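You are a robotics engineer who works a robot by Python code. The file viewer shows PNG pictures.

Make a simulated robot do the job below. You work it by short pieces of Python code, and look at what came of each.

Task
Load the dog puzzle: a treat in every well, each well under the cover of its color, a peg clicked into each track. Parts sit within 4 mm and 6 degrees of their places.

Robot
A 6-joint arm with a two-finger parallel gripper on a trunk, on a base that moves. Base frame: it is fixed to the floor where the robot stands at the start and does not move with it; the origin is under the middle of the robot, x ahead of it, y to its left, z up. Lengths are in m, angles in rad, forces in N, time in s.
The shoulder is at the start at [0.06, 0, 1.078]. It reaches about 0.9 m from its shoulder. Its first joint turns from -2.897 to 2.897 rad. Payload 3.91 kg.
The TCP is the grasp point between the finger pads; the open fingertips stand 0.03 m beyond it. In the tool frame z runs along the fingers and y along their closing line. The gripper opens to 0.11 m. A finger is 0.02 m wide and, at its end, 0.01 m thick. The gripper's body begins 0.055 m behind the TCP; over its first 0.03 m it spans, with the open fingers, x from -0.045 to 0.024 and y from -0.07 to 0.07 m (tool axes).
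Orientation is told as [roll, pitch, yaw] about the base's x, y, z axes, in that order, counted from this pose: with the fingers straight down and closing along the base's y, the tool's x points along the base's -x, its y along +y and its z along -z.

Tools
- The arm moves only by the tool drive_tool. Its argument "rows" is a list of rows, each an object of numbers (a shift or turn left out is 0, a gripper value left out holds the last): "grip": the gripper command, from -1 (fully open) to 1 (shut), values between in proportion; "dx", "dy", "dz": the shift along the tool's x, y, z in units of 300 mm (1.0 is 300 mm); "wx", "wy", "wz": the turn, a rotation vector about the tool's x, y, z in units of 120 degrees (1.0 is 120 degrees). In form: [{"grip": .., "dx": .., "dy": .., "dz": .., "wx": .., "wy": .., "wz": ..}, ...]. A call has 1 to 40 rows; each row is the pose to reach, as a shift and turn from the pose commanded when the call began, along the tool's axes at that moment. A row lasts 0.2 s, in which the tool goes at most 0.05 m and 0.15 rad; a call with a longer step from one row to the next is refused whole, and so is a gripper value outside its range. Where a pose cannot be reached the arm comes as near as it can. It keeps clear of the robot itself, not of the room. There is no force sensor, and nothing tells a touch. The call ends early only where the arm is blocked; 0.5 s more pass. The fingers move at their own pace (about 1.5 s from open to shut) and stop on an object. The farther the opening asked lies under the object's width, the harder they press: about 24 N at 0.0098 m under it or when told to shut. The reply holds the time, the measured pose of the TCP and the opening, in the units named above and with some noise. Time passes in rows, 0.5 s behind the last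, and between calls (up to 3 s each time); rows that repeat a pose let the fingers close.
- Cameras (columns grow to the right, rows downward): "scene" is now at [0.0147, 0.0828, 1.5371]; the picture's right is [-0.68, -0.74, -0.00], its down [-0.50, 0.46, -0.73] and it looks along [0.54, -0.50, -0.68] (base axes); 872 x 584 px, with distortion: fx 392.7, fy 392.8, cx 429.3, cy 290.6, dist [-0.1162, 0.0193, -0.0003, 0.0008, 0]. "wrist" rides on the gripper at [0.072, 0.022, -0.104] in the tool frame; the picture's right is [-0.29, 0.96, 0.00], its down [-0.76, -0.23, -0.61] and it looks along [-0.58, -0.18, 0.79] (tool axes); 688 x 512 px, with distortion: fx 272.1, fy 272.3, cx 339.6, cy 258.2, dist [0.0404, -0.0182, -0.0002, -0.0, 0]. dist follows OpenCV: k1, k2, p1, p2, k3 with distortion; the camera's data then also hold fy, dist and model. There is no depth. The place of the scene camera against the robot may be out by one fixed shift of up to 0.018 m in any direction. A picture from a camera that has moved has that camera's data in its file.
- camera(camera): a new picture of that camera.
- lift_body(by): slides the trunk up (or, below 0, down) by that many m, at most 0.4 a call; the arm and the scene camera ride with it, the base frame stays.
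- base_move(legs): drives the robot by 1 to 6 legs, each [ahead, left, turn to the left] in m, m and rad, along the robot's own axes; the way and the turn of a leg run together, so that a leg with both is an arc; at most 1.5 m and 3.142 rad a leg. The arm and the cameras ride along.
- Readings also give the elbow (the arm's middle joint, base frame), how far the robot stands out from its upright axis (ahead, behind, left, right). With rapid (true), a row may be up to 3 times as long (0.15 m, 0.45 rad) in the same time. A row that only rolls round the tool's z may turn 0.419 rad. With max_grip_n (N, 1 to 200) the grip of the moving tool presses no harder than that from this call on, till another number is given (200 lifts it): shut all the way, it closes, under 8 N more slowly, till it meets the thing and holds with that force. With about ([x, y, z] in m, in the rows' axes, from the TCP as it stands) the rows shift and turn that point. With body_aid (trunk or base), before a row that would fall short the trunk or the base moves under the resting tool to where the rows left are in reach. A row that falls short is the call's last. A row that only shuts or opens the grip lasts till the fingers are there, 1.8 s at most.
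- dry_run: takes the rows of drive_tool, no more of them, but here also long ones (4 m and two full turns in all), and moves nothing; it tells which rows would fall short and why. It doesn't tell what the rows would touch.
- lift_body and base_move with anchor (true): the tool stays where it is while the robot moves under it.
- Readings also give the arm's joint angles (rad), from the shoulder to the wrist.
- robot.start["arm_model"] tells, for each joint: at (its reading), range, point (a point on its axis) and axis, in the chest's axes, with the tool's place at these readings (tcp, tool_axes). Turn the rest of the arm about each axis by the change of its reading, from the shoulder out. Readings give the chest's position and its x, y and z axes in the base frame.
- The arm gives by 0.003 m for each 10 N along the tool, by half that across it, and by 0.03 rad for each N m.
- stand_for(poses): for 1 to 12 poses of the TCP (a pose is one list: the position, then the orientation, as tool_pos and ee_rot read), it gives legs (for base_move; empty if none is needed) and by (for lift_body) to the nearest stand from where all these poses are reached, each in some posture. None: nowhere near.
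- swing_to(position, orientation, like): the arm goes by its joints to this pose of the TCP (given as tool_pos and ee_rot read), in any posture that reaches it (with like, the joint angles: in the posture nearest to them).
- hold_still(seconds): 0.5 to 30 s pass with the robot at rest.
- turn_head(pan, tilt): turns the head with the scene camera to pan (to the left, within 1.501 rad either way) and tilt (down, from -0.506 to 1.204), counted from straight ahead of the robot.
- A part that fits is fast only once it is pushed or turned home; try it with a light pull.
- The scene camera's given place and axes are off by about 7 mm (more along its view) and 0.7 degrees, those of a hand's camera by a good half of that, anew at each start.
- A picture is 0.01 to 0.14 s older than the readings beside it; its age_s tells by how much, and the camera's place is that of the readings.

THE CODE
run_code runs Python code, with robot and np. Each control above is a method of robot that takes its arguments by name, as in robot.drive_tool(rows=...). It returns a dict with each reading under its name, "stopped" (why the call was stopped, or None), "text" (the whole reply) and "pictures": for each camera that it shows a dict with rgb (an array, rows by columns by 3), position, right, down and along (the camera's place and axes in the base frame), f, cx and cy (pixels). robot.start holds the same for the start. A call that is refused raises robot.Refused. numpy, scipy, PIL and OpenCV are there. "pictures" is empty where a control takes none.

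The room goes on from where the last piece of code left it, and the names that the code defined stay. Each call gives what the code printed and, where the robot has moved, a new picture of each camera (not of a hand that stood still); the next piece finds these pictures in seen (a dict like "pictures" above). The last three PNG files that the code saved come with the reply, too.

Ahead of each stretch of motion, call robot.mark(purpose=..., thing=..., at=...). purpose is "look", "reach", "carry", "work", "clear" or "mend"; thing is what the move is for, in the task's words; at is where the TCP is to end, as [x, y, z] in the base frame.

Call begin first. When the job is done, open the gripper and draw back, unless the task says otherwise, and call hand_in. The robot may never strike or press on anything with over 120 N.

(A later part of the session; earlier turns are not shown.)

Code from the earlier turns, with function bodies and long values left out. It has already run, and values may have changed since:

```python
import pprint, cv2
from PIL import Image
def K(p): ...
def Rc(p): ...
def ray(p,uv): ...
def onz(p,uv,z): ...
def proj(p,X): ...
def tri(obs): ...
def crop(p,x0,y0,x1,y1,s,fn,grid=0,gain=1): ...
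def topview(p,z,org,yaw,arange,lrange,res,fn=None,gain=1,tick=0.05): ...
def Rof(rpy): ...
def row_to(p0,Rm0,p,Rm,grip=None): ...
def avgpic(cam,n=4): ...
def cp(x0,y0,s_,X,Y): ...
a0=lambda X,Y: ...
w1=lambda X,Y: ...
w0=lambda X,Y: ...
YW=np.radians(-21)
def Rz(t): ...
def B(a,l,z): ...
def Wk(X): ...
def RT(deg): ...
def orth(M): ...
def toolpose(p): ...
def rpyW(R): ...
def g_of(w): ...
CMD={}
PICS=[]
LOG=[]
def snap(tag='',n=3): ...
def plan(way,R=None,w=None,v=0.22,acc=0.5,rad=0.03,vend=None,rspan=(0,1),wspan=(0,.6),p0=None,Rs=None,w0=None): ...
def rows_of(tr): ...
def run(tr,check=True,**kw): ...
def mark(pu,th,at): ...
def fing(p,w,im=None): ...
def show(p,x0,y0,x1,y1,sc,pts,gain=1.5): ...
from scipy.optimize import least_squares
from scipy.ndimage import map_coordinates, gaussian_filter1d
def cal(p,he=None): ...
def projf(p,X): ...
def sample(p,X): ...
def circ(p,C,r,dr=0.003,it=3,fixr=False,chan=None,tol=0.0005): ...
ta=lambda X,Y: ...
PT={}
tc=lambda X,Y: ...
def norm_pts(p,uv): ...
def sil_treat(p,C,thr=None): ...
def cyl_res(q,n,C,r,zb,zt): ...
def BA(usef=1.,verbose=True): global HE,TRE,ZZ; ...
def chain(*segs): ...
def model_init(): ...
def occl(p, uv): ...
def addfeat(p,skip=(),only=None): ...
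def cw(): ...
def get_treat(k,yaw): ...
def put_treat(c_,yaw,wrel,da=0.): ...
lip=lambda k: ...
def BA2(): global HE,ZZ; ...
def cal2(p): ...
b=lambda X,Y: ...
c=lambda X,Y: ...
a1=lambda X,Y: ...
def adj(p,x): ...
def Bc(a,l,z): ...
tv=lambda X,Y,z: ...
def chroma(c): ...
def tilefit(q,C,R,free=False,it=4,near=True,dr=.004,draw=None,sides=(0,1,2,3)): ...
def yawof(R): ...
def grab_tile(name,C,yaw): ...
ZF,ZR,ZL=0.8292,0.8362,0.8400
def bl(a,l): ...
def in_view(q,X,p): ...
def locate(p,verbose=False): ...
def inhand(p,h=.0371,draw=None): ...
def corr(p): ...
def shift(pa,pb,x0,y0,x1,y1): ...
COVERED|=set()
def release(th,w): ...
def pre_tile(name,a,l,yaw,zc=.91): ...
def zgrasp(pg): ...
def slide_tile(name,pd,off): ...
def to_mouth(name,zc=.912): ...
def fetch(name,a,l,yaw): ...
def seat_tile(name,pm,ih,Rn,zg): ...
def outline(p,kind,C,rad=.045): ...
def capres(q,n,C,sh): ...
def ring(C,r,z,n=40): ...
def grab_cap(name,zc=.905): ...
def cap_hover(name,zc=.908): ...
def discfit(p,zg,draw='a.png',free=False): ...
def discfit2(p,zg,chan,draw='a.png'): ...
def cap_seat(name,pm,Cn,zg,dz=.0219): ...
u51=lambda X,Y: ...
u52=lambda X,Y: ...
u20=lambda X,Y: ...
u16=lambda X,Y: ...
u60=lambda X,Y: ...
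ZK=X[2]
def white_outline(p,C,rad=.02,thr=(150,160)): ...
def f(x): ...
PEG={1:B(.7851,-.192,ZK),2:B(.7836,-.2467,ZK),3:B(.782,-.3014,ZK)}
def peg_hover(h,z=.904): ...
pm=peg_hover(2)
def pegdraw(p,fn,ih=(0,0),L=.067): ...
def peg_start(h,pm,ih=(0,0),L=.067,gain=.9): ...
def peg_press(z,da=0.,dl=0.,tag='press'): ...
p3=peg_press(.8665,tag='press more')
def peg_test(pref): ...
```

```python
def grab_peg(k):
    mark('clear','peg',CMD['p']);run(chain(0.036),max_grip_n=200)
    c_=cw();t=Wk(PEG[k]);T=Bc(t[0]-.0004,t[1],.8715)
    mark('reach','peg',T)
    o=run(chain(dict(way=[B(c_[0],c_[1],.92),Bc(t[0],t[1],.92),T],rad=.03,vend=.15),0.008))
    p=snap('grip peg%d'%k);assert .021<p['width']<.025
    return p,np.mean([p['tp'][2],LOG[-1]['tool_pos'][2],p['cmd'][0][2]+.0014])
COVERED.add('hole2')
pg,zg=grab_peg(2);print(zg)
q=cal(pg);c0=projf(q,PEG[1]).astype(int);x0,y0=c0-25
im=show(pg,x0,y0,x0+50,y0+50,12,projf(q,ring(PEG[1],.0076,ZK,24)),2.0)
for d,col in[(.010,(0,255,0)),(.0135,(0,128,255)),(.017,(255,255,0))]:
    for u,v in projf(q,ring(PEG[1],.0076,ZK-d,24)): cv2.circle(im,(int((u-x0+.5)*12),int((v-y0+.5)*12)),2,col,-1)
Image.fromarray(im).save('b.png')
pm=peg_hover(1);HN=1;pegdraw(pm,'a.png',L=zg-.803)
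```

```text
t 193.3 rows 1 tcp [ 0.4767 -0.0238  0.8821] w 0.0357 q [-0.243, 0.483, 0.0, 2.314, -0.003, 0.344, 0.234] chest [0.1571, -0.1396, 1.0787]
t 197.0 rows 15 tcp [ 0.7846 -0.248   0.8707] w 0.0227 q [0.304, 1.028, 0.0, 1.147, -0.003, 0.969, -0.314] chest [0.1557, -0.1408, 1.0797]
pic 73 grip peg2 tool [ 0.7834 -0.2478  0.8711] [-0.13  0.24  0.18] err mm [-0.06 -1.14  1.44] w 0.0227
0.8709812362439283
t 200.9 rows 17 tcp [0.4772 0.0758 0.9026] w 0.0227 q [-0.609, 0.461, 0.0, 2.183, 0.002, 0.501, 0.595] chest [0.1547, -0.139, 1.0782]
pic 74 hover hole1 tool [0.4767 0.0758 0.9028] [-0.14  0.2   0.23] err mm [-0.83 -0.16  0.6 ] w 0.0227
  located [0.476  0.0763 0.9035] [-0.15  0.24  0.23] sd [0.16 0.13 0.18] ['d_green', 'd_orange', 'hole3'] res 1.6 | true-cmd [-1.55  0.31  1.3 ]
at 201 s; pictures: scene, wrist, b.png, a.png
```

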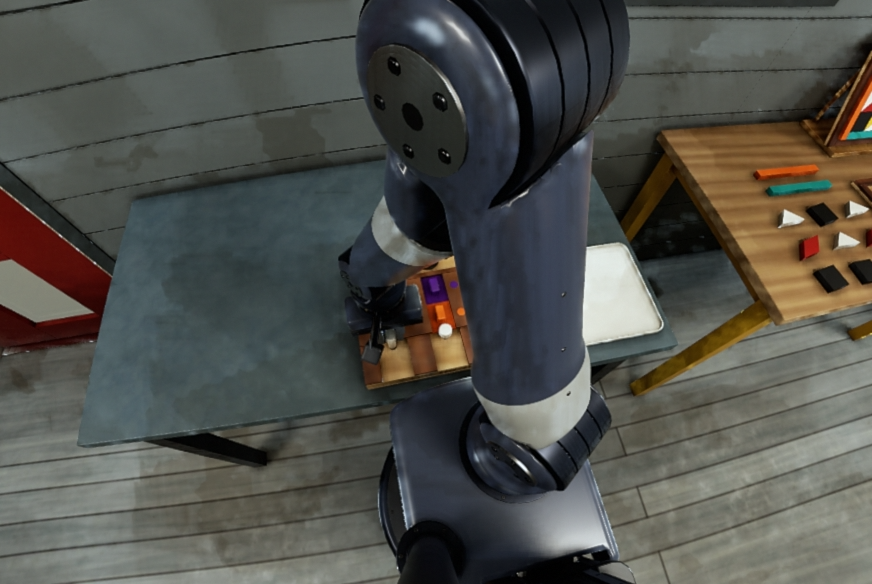

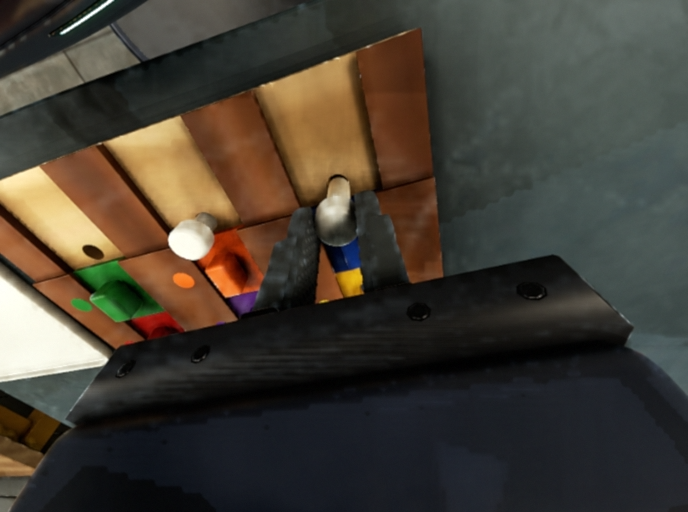

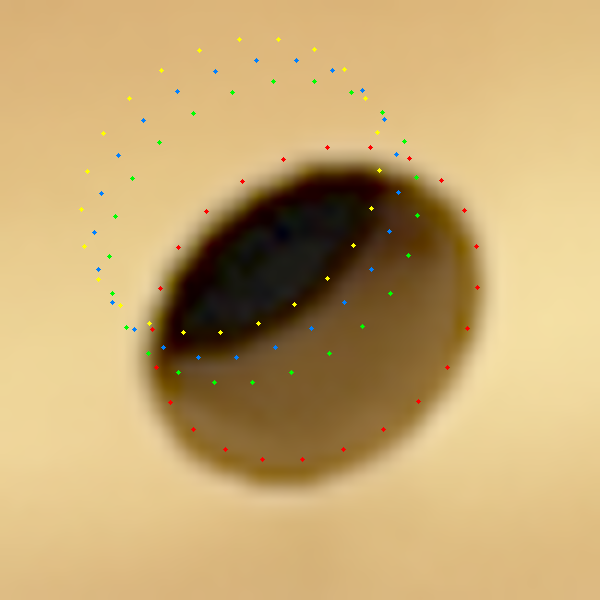

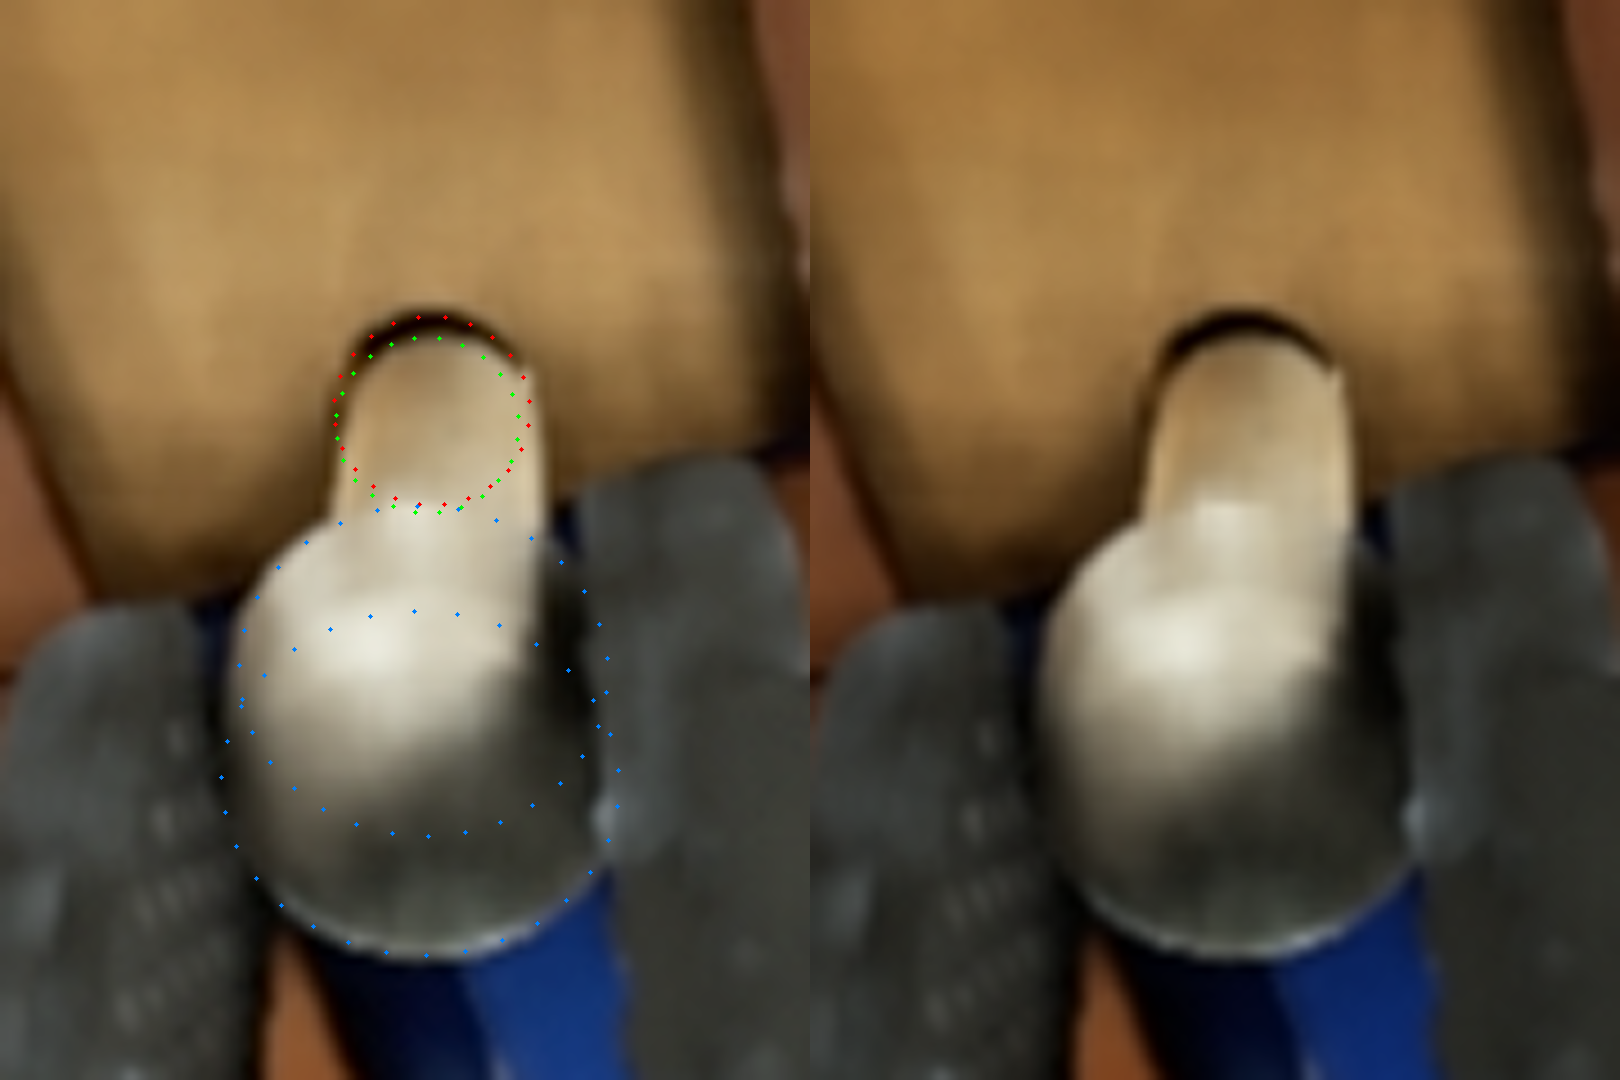

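```python
def arcs(p,h,zg,fn=None):
    q=cal2(p);tp,tR=p['tp2'],p['tR2'];L=zg-.803;Ct=tp+tR@[0,0,L];Ch=PT['hole%d'%h].copy()
    d=(q['position']-Ch)[:2];a0=np.arctan2(d[1],d[0])
    def edge(C,r,span,sign,dr):
        th=a0+np.radians(np.linspace(-span,span,41));U=np.c_[np.cos(th),np.sin(th),0*th];rr=np.arange(r-dr,r+dr,.00005)
        S=sample(q,C+U[:,None]*rr[None,:,None]);S=S[...,2] if sign<0 else S[...,0]
        G=np.maximum(sign*gaussian_filter1d(S,5,axis=1,order=1),0);G[:,:6]=0;G[:,-6:]=0;k=G.argmax(1)
        w=np.maximum(G-.6*G.max(1)[:,None],0)*(np.abs(np.arange(len(rr))[None]-k[:,None])<16);re=(w*rr).sum(1)/(w.sum(1)+1e-9)
        E=C+U*re[:,None];so=least_squares(lambda x:np.linalg.norm(E[:,:2]-x,axis=1)-r,C[:2],loss='cauchy',f_scale=.0002,x_scale=.001)
        return np.r_[so.x,C[2]],E
    for i in range(2): Ct,Et=edge(Ct,.0068,95,-1,.0022)
    for i in range(2): Ch,Eh=edge(Ch,.0074,50,1,.0016)
    print('  tip',Wk(Ct),'hole',Wk(Ch),'hole-tip mm',(Wk(Ch-Ct)*1e3).round(2),'ih',(tR.T@(Ct-tp)*1e3).round(2))
    return Wk(Ch-Ct),show(p,310,160,365,215,14,projf(q,np.vstack([Et,Eh])),1.1)
d67,i1=arcs(PICS[67],2,.8701);d,i2=arcs(pm,1,zg)
Image.fromarray(np.hstack([i1,i2])).save('a.png')
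```

```text
tip [ 0.4771 -0.0251  0.8371] hole [ 0.4772 -0.0241  0.8294] hole-tip mm [ 0.12  1.03 -7.67] ih [-0.29 -0.44 67.1 ]
  tip [0.4761 0.0772 0.8355] hole [0.4767 0.0762 0.8294] hole-tip mm [ 0.61 -0.93 -6.11] ih [-0.42  1.03 67.98]
at 201 s; pictures: a.png
```

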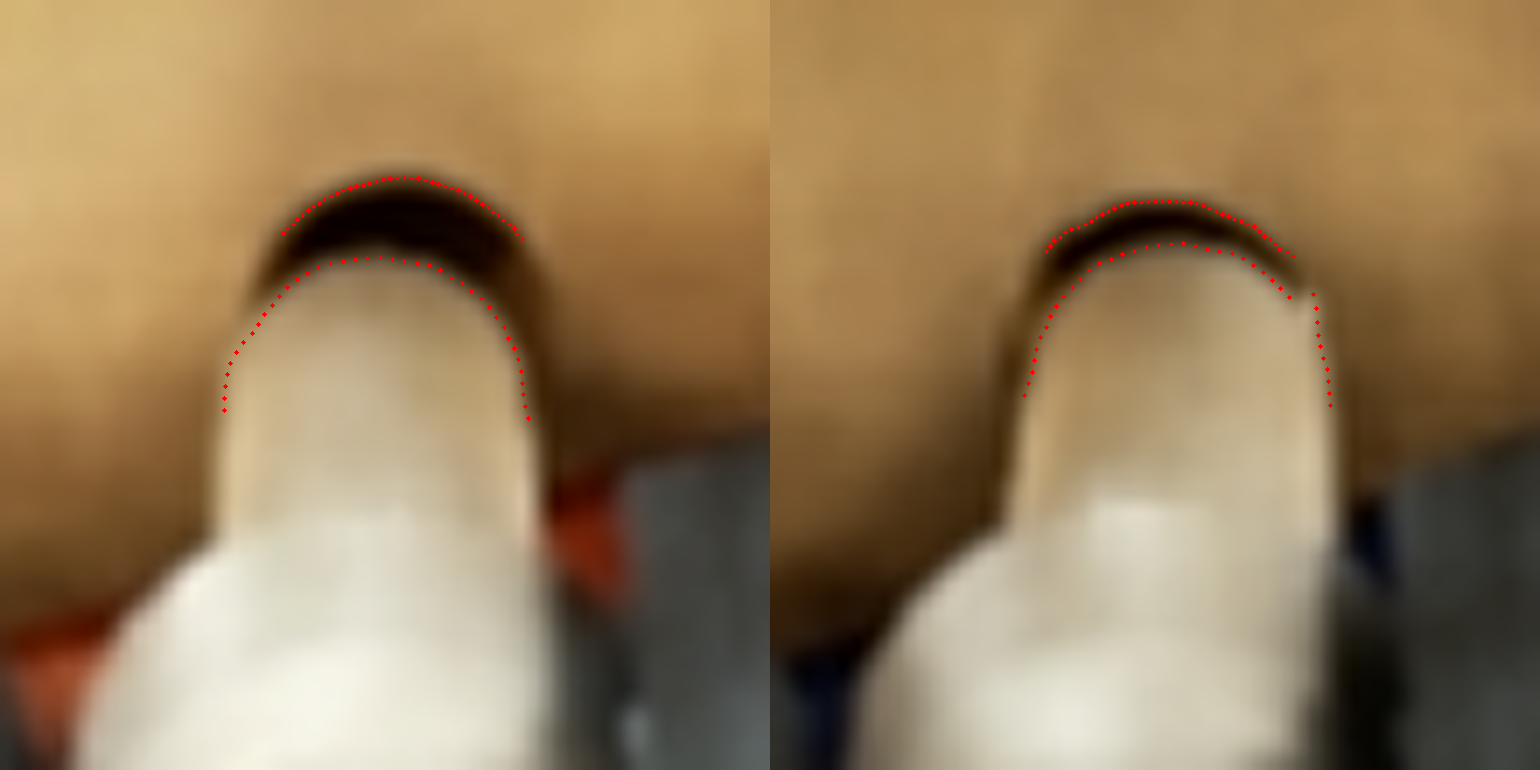

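```python
def peg_start2(h,pm,d,zg):
    c_=cw();a,l=c_[:2]+d;R,w=CMD['R'],CMD['w'];gap=pm['tp2'][2]-(zg-.7998)-ZF;z=c_[2]-gap;print('  gap',gap)
    T=B(a,l,z-.008);mark('carry','peg to its track',T)
    run([(B(a,l,c_[2]-.0008),R,w),(B(a,l,z-.001),R,w),(B(a,l,z-.0045),R,w),(T,R,w)])
    p=snap('start hole%d'%h);locate(p);dep=ZF-(p['tp2'][2]-(zg-.7998));print('  depth',dep,'shift',shift(pm,p,316,196,354,244));pegdraw(p,'a.png',L=zg-.803)
    return p,dep
p1,dep=peg_start2(1,pm,np.array([.0005,-.0009]),zg)
if dep>.0068:
    p2=peg_press(zg-.8701+.8665,dl=.0003);print('depth',ZF-(p2['tp2'][2]-(zg-.7998)))
```

```text
gap 0.003117062102442447
t 202.0 rows 4 tcp [0.4778 0.0761 0.8929] w 0.0227 q [-0.602, 0.496, 0.0, 2.187, 0.007, 0.463, 0.585] chest [0.1547, -0.1389, 1.0782]
pic 75 start hole1 tool [0.4777 0.075  0.8936] [-0.11  0.4   0.1 ] err mm [-0.28 -0.09  2.56] w 0.0227
  located [0.4765 0.0752 0.8931] [-0.11  0.44  0.12] sd [0.17 0.13 0.18] ['d_green', 'd_orange', 'hole3'] res 1.6 | true-cmd [-1.45  0.14  2.02]
  depth 0.007281873022890961 shift (0.992, array([-0.05,  0.01]))
t 203.3 rows 5 tcp [0.4775 0.076  0.8766] w 0.0226 q [-0.606, 0.555, 0.0, 2.189, 0.005, 0.396, 0.588] chest [0.1552, -0.1397, 1.0782]
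pic 76 press tool [0.4764 0.0756 0.8768] [0.04 0.14 0.17] err mm [-1.6   0.23  9.42] w 0.0226
  located [0.4762 0.0757 0.8777] [0.04 0.18 0.19] sd [0.16 0.14 0.18] ['d_green', 'd_orange', 'hole3'] res 2.0 | true-cmd [-1.78  0.34 10.3 ]
  tip [0.476  0.0758 0.8107] shift (0.964, array([-0.01,  0.95]))
depth 0.022701034408382226
at 203 s; pictures: scene, wrist, a.png
```

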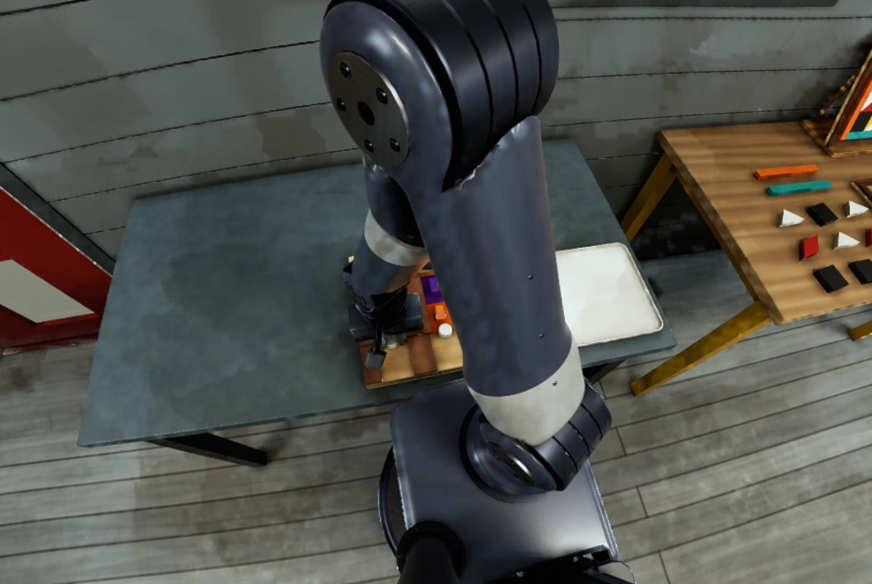

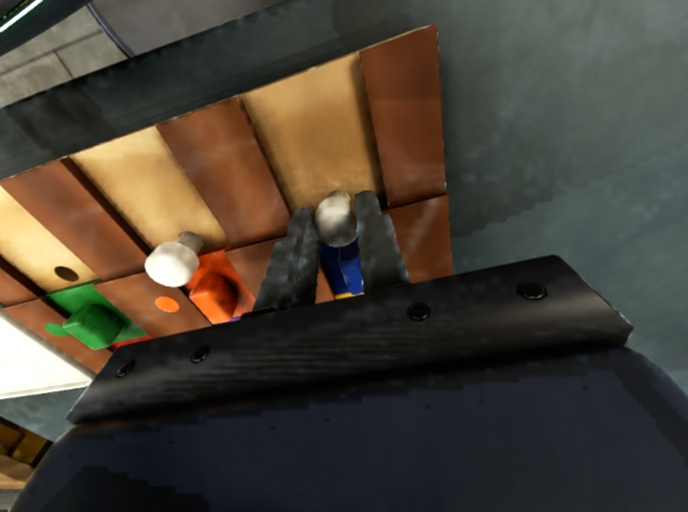

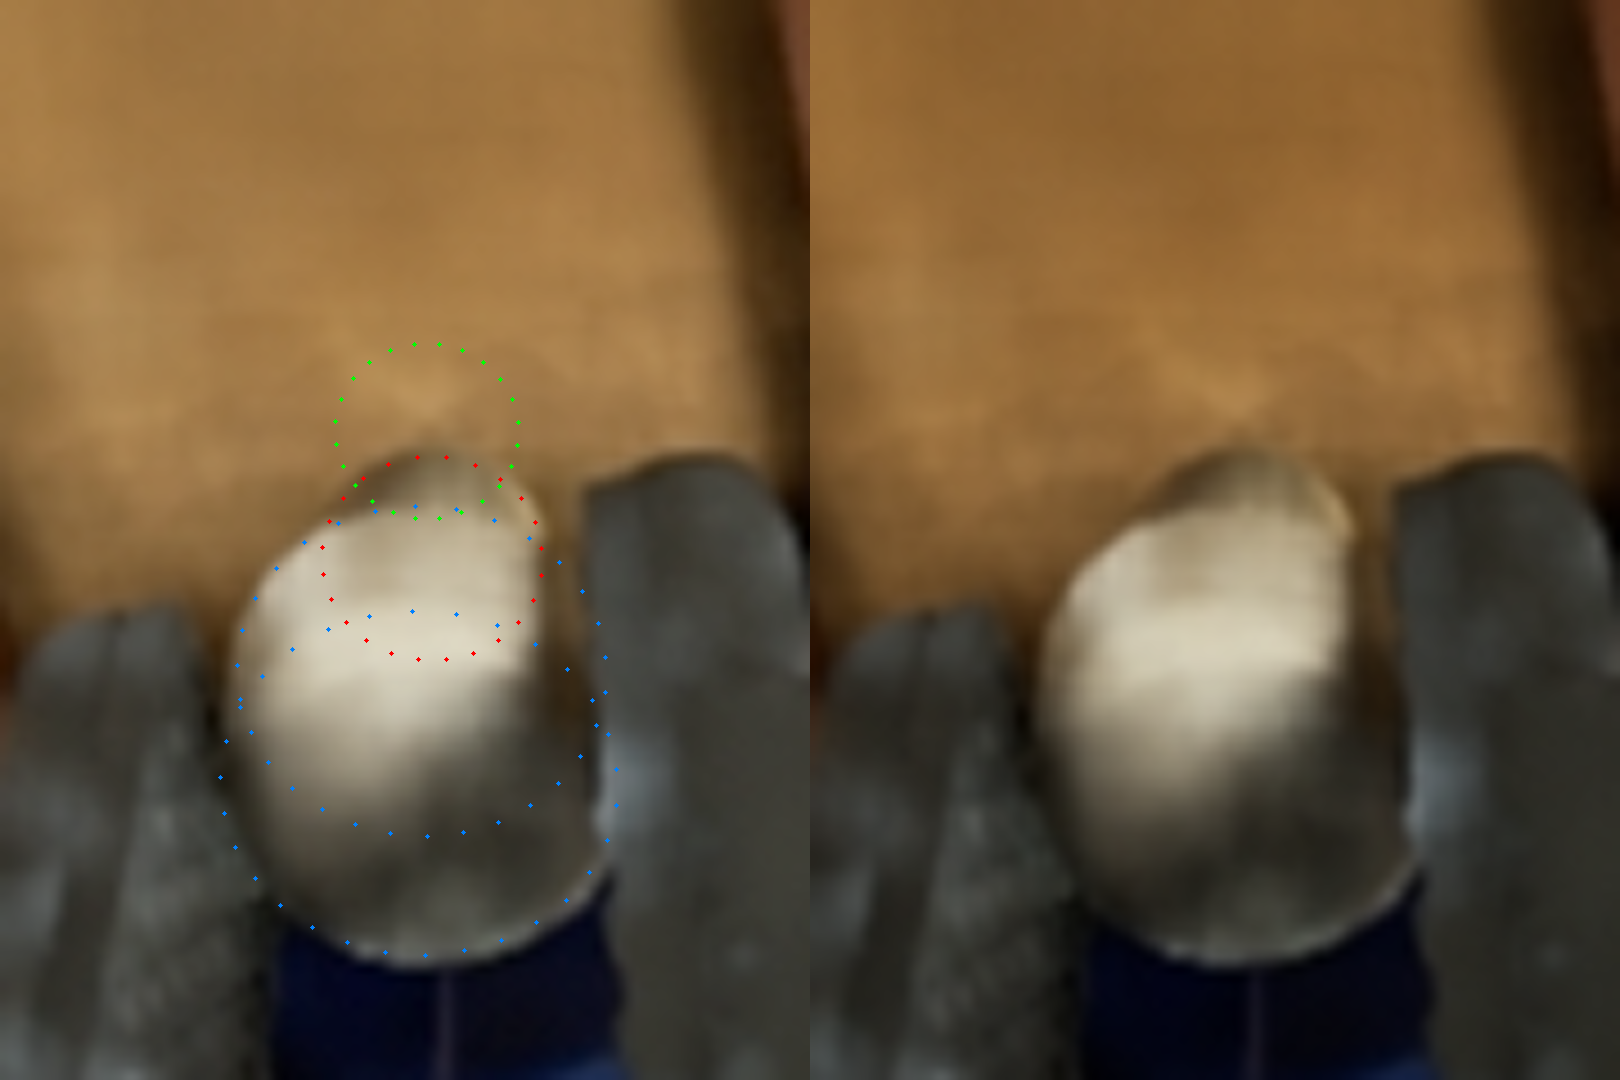

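```python
pa,pb=peg_test(p2)
```

```text
t 203.8 rows 1 tcp [0.4776 0.0761 0.8767] w 0.0226 q [-0.606, 0.55, 0.0, 2.189, 0.003, 0.403, 0.59] chest [0.157, -0.1397, 1.0775]
pic 77 unloaded tool [0.4772 0.0752 0.8792] [-0.13  0.14  0.11] err mm [-0.26 -0.15  3.5 ] w 0.0226
  located [0.4772 0.0759 0.8792] [-0.13  0.14  0.12] sd [0.71 0.32 0.7 ] [] res None | true-cmd [-0.3   0.45  3.51]
t 204.7 rows 3 tcp [0.4777 0.0759 0.882 ] w 0.0237 q [-0.606, 0.534, 0.0, 2.187, 0.007, 0.424, 0.586] chest [0.1558, -0.1396, 1.0788]
pic 78 pulled tool [0.4759 0.0758 0.8827] [-0.06  0.45  0.08] err mm [-1.64  0.38  0.98] w 0.0237
  located [0.4765 0.0757 0.8829] [-0.08  0.49  0.15] sd [0.28 0.19 0.18] ['d_orange', 'hole3'] res 1.7 | true-cmd [-1.    0.32  1.19]
  hand rose mm 3.68
at 205 s; pictures: scene, wrist, a.png
```

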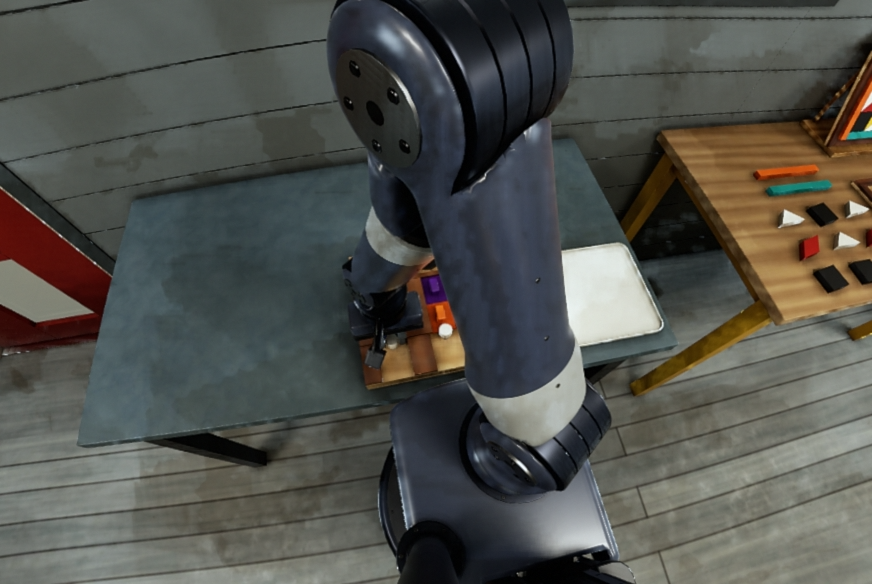

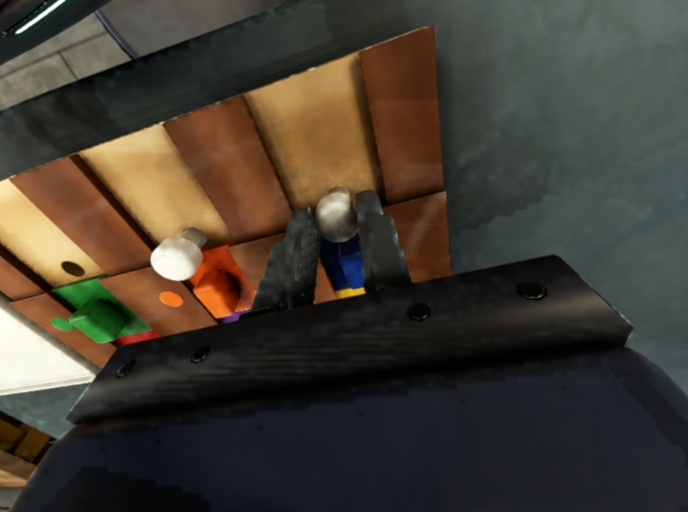

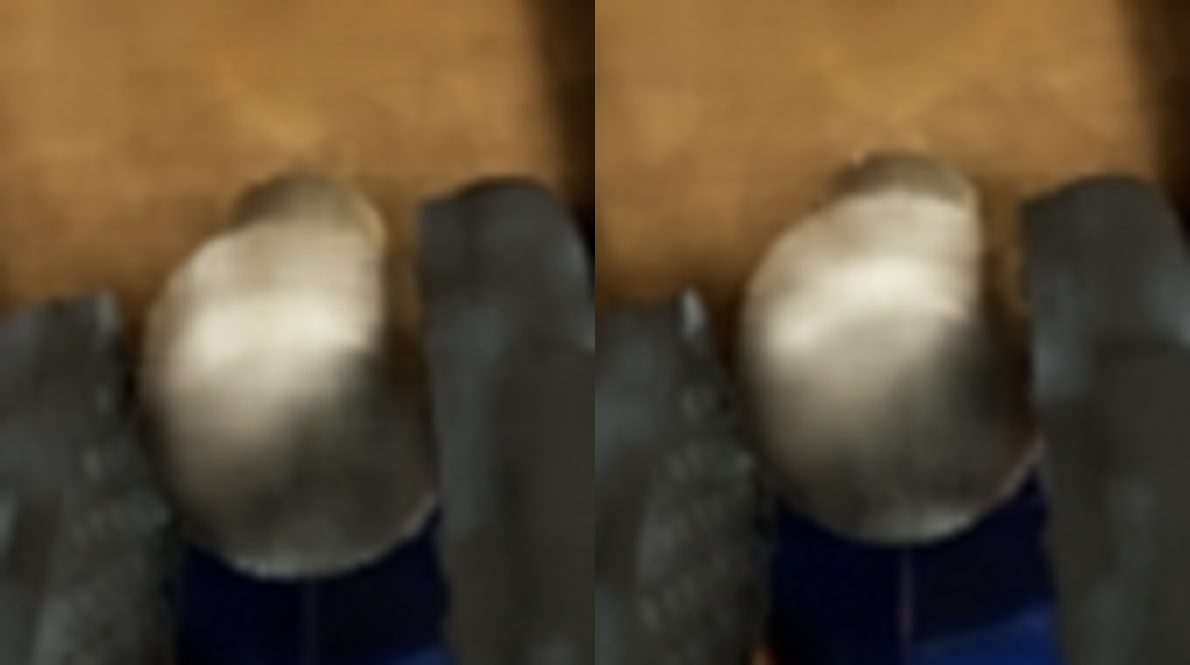

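```python
COVERED.add('hole1')
PEG[3]=B(.7825,-.3010,ZK)
pg,zg=grab_peg(3);print(zg)
pm=peg_hover(3,.905);HN=3;d,i2=arcs(pm,3,zg);Image.fromarray(i2).save('b.png');pegdraw(pm,'a.png',L=zg-.803)
```

```text
t 205.7 rows 1 tcp [0.477  0.0759 0.8831] w 0.0354 q [-0.611, 0.529, 0.0, 2.19, -0.012, 0.421, 0.609] chest [0.1558, -0.1396, 1.0788]
t 210.8 rows 18 tcp [ 0.7833 -0.3016  0.8701] w 0.0226 q [0.394, 1.066, 0.0, 1.068, 0.0, 1.009, -0.408] chest [0.1564, -0.1401, 1.0775]
pic 79 grip peg3 tool [ 0.7811 -0.3012  0.8711] [-0.05  0.1   0.19] err mm [-1.31 -0.16  1.39] w 0.0226
0.8707621731160357
t 214.8 rows 15 tcp [ 0.4784 -0.1245  0.9037] w 0.0226 q [0.208, 0.394, 0.0, 2.306, 0.003, 0.442, -0.223] chest [0.1549, -0.1404, 1.0783]
pic 80 hover hole3 tool [ 0.4781 -0.1245  0.9055] [0.02 0.14 0.29] err mm [ 1.01 -0.36  2.32] w 0.0226
  located [ 0.4782 -0.1246  0.9044] [0.04 0.14 0.18] sd [0.19 0.11 0.14] ['d_orange', 'd_yellow', 'd_blue'] res 1.8 | true-cmd [ 1.07 -0.54  1.22]
  tip [ 0.4778 -0.1243  0.8367] hole [ 0.4771 -0.124   0.8294] hole-tip mm [-0.66  0.3  -7.25] ih [ 0.25  0.28 67.76]
at 215 s; pictures: scene, wrist, b.png, a.png
```

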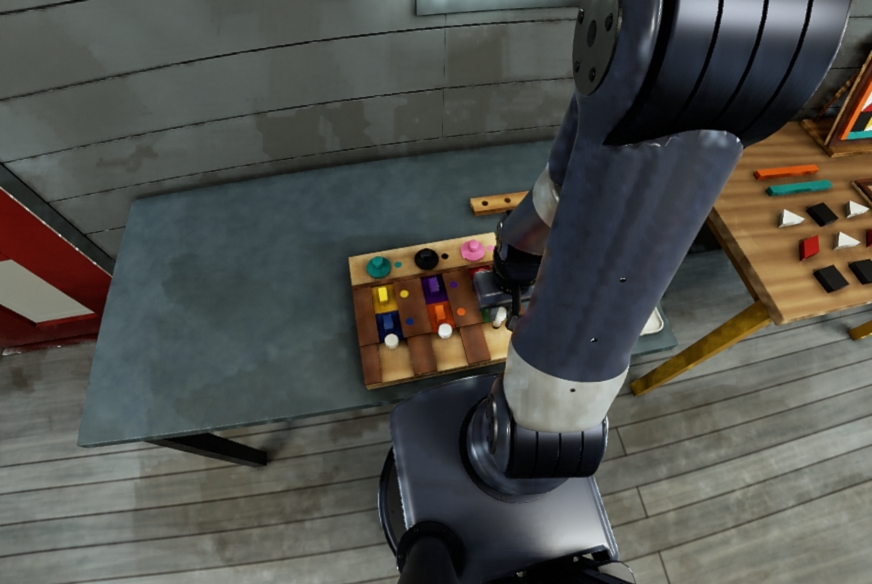

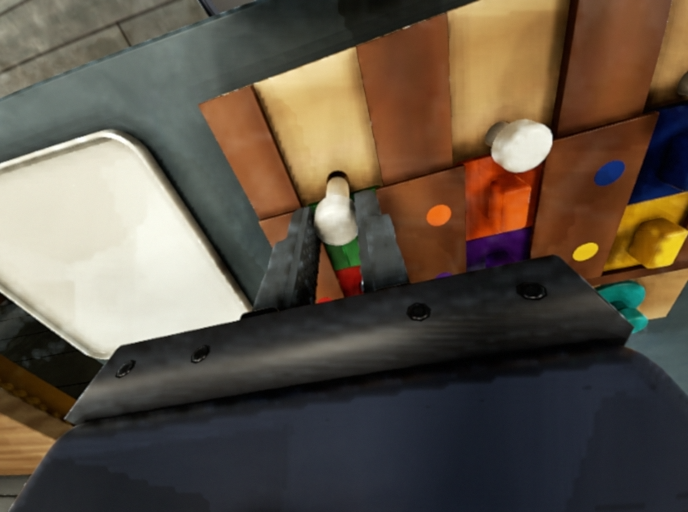

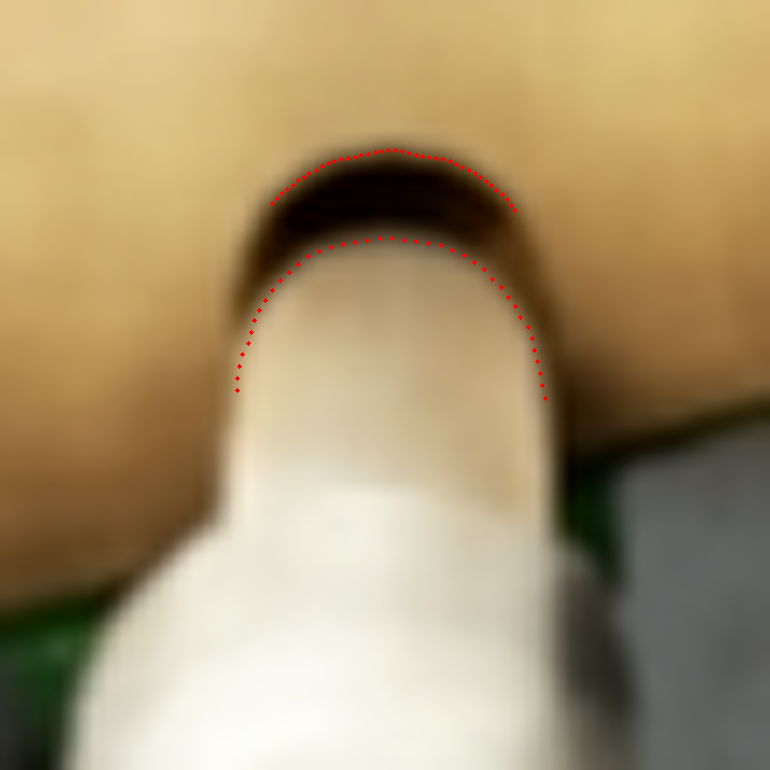

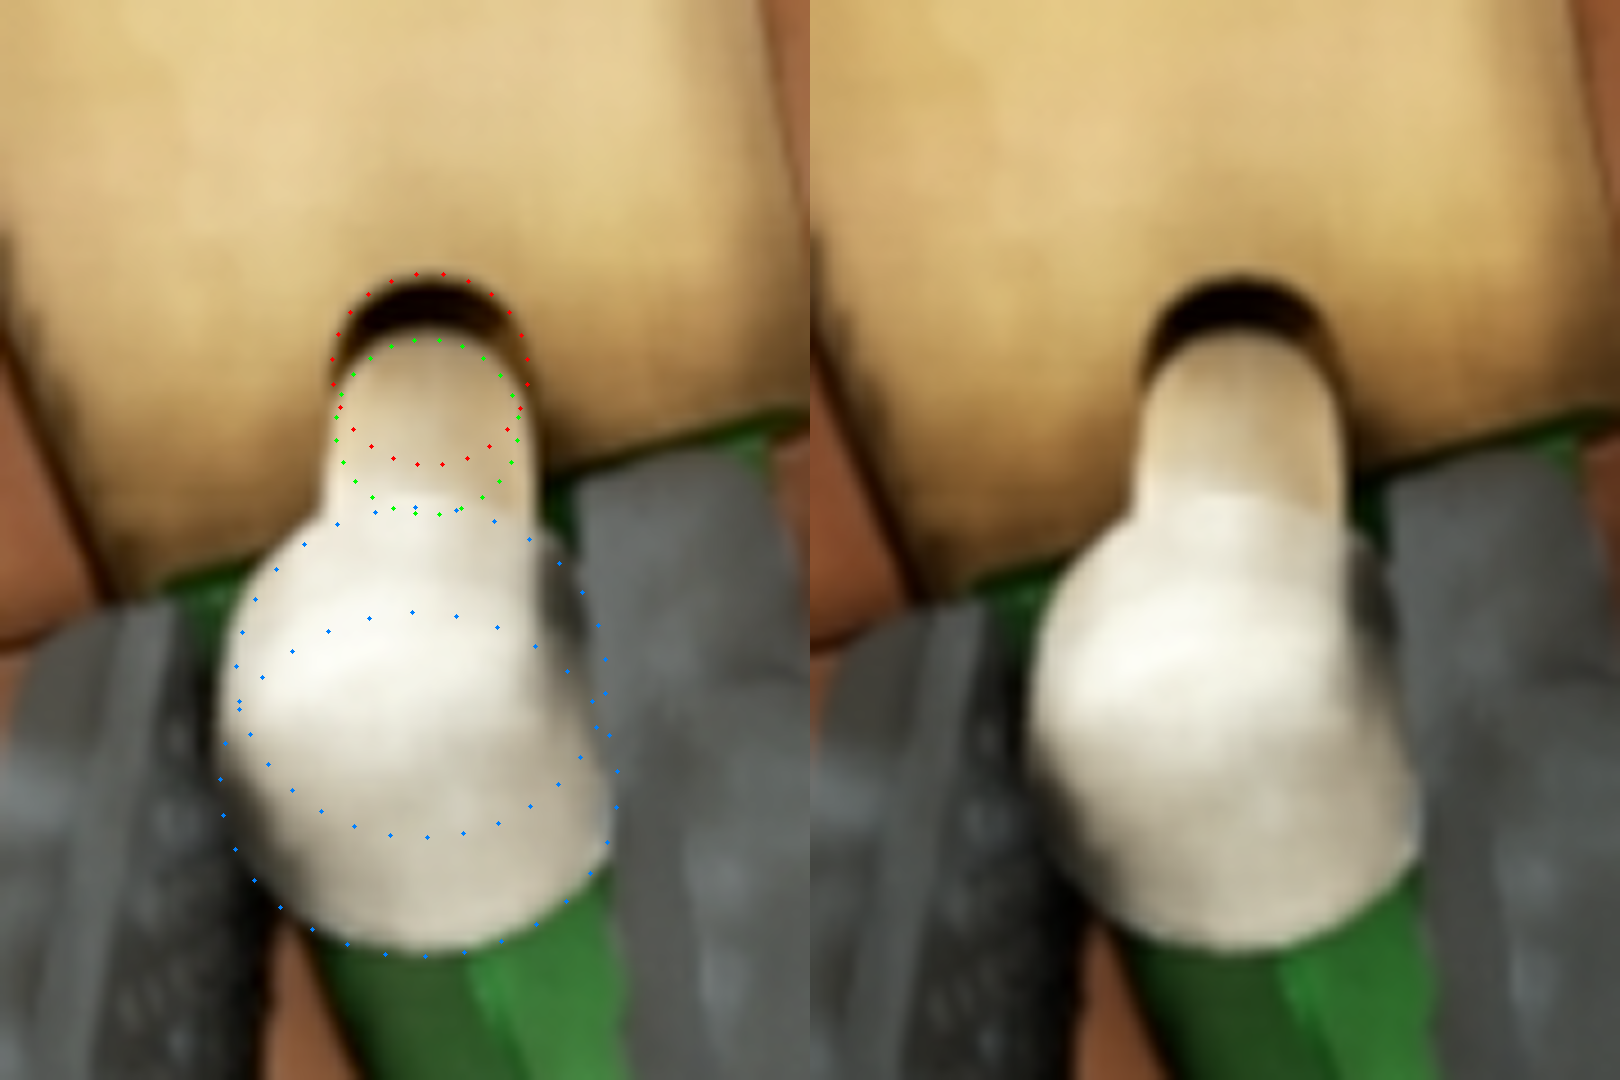

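```python
p1,dep=peg_start2(3,pm,np.array([-.0005,.0003]),zg)
if dep>.0065:
    p2=peg_press(zg-.8701+.8665);dp_=ZF-(p2['tp2'][2]-(zg-.7998));print('depth',dp_)
    if dp_>.021: pa,pb=peg_test(p2)
```

```text
gap 0.00426275744138449
t 216.0 rows 4 tcp [ 0.4767 -0.1235  0.8922] w 0.0226 q [0.204, 0.445, 0.0, 2.314, 0.0, 0.386, -0.218] chest [0.1548, -0.1403, 1.0784]
pic 81 start hole3 tool [ 0.4778 -0.125   0.8914] [-0.03  0.17  0.16] err mm [ 1.19 -1.22  0.46] w 0.0226
  located [ 0.4767 -0.1241  0.8923] [-0.    0.19  0.12] sd [0.17 0.1  0.16] ['d_orange', 'd_yellow', 'd_blue'] res 1.2 | true-cmd [ 0.08 -0.29  1.32]
  depth 0.007908672820343798 shift (0.988, array([-0.09, -0.14]))
t 217.3 rows 5 tcp [ 0.4769 -0.124   0.8751] w 0.0226 q [0.206, 0.515, 0.0, 2.32, 0.003, 0.304, -0.223] chest [0.1559, -0.1396, 1.0778]
pic 82 press tool [ 0.4767 -0.124   0.8755] [-0.07 -0.21  0.3 ] err mm [ 0.09 -0.2   8.33] w 0.0226
  located [ 0.4763 -0.1241  0.8764] [-0.04 -0.2   0.11] sd [0.2  0.1  0.16] ['d_orange', 'd_yellow', 'd_blue'] res 1.4 | true-cmd [-0.33 -0.3   9.2 ]
  tip [ 0.4765 -0.1242  0.8094] shift (0.964, array([-0.34,  1.8 ]))
depth 0.023797098021396845
t 217.8 rows 1 tcp [ 0.4769 -0.1242  0.8753] w 0.0225 q [0.209, 0.51, 0.0, 2.32, 0.014, 0.309, -0.236] chest [0.1572, -0.1402, 1.0765]
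pic 83 unloaded tool [ 0.477  -0.1254  0.8769] [ 0.17 -0.13  0.26] err mm [ 0.9  -1.57  2.54] w 0.0225
  located [ 0.4764 -0.1243  0.8763] [ 0.18 -0.11  0.1 ] sd [0.18 0.09 0.14] ['d_orange', 'd_yellow', 'd_blue'] res 1.2 | true-cmd [ 0.31 -0.55  1.96]
t 219.0 rows 3 tcp [ 0.4757 -0.1221  0.8806] w 0.0237 q [0.209, 0.49, 0.0, 2.321, 0.012, 0.33, -0.236] chest [0.1571, -0.1403, 1.077]
pic 84 pulled tool [ 0.4759 -0.1237  0.8805] [ 0.19 -0.04  0.27] err mm [-0.18  0.06  0.12] w 0.0237
  located [ 0.4755 -0.1242  0.8811] [ 0.21 -0.02  0.11] sd [0.19 0.09 0.16] ['d_orange', 'd_yellow', 'd_blue'] res 1.0 | true-cmd [-0.6  -0.39  0.77]
  hand rose mm 4.81
at 219 s; pictures: scene, wrist, a.png
```

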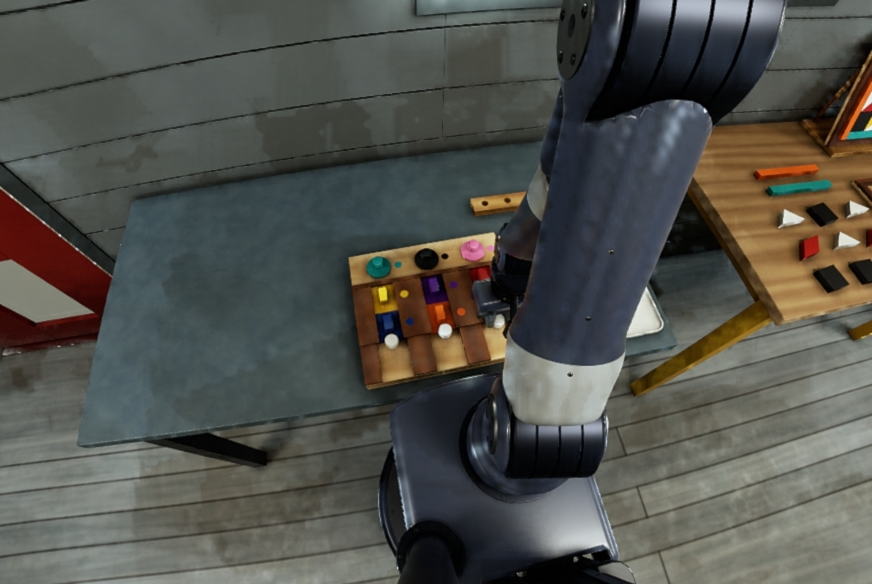

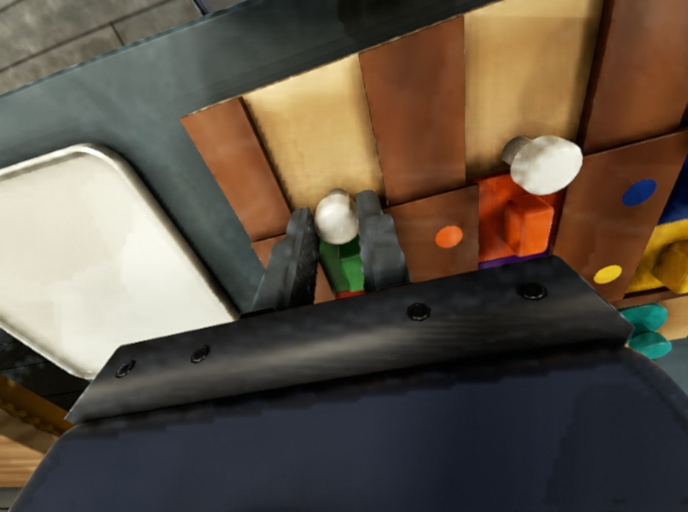

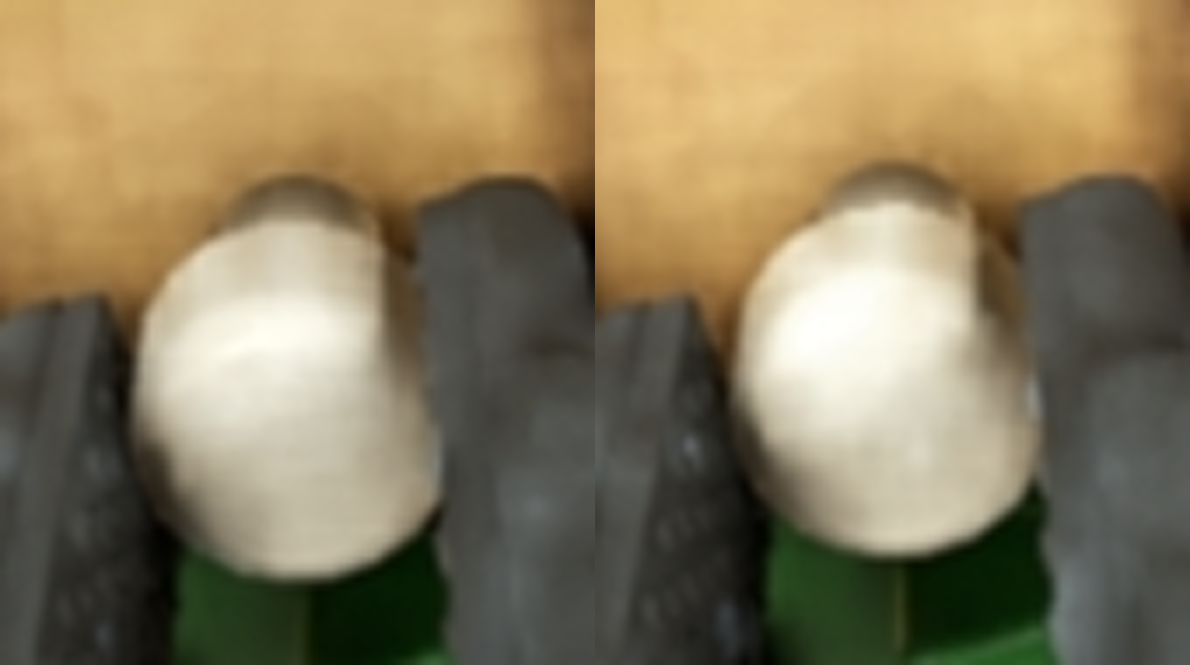

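```python
COVERED.add('hole3')
c_=cw();T=B(.535,-.19,1.01)
mark('clear','dog puzzle',T)
run(chain(0.036,dict(way=[B(c_[0],c_[1],.94),T],w=.11,rad=.04,wspan=(.35,1))),max_grip_n=200)
pf=snap('final',5);locate(pf)
SF=avgpic('scene',5)
crop(SF,335,180,665,400,4,'a.png')
topview(cal2(pf),0.835,(0,0),YW,(.40,.71),(-.20,.15),0.0003,'b.png',tick=.02,gain=1.3);
```

```text
t 221.0 rows 7 tcp [ 0.534  -0.1912  1.0105] w 0.1101 q [0.382, 0.222, 0.0, 1.988, 0.0, 0.934, -0.396] chest [0.1569, -0.1404, 1.077]
pic 85 final tool [ 0.5334 -0.1907  1.0103] [0.01 0.19 0.27] err mm [-1.61 -0.66  0.25] w 0.1101
  located [ 0.5338 -0.1913  1.0111] [-0.    0.18  0.21] sd [0.15 0.14 0.2 ] ['d_green', 'd_red', 'd_pink', 'd_orange', 'd_purple', 'd_teal', 'd_yellow', 'd_blue'] res 1.6 | true-cmd [-1.19 -1.34  1.11]
at 221 s; pictures: scene, wrist, a.png, b.png
```

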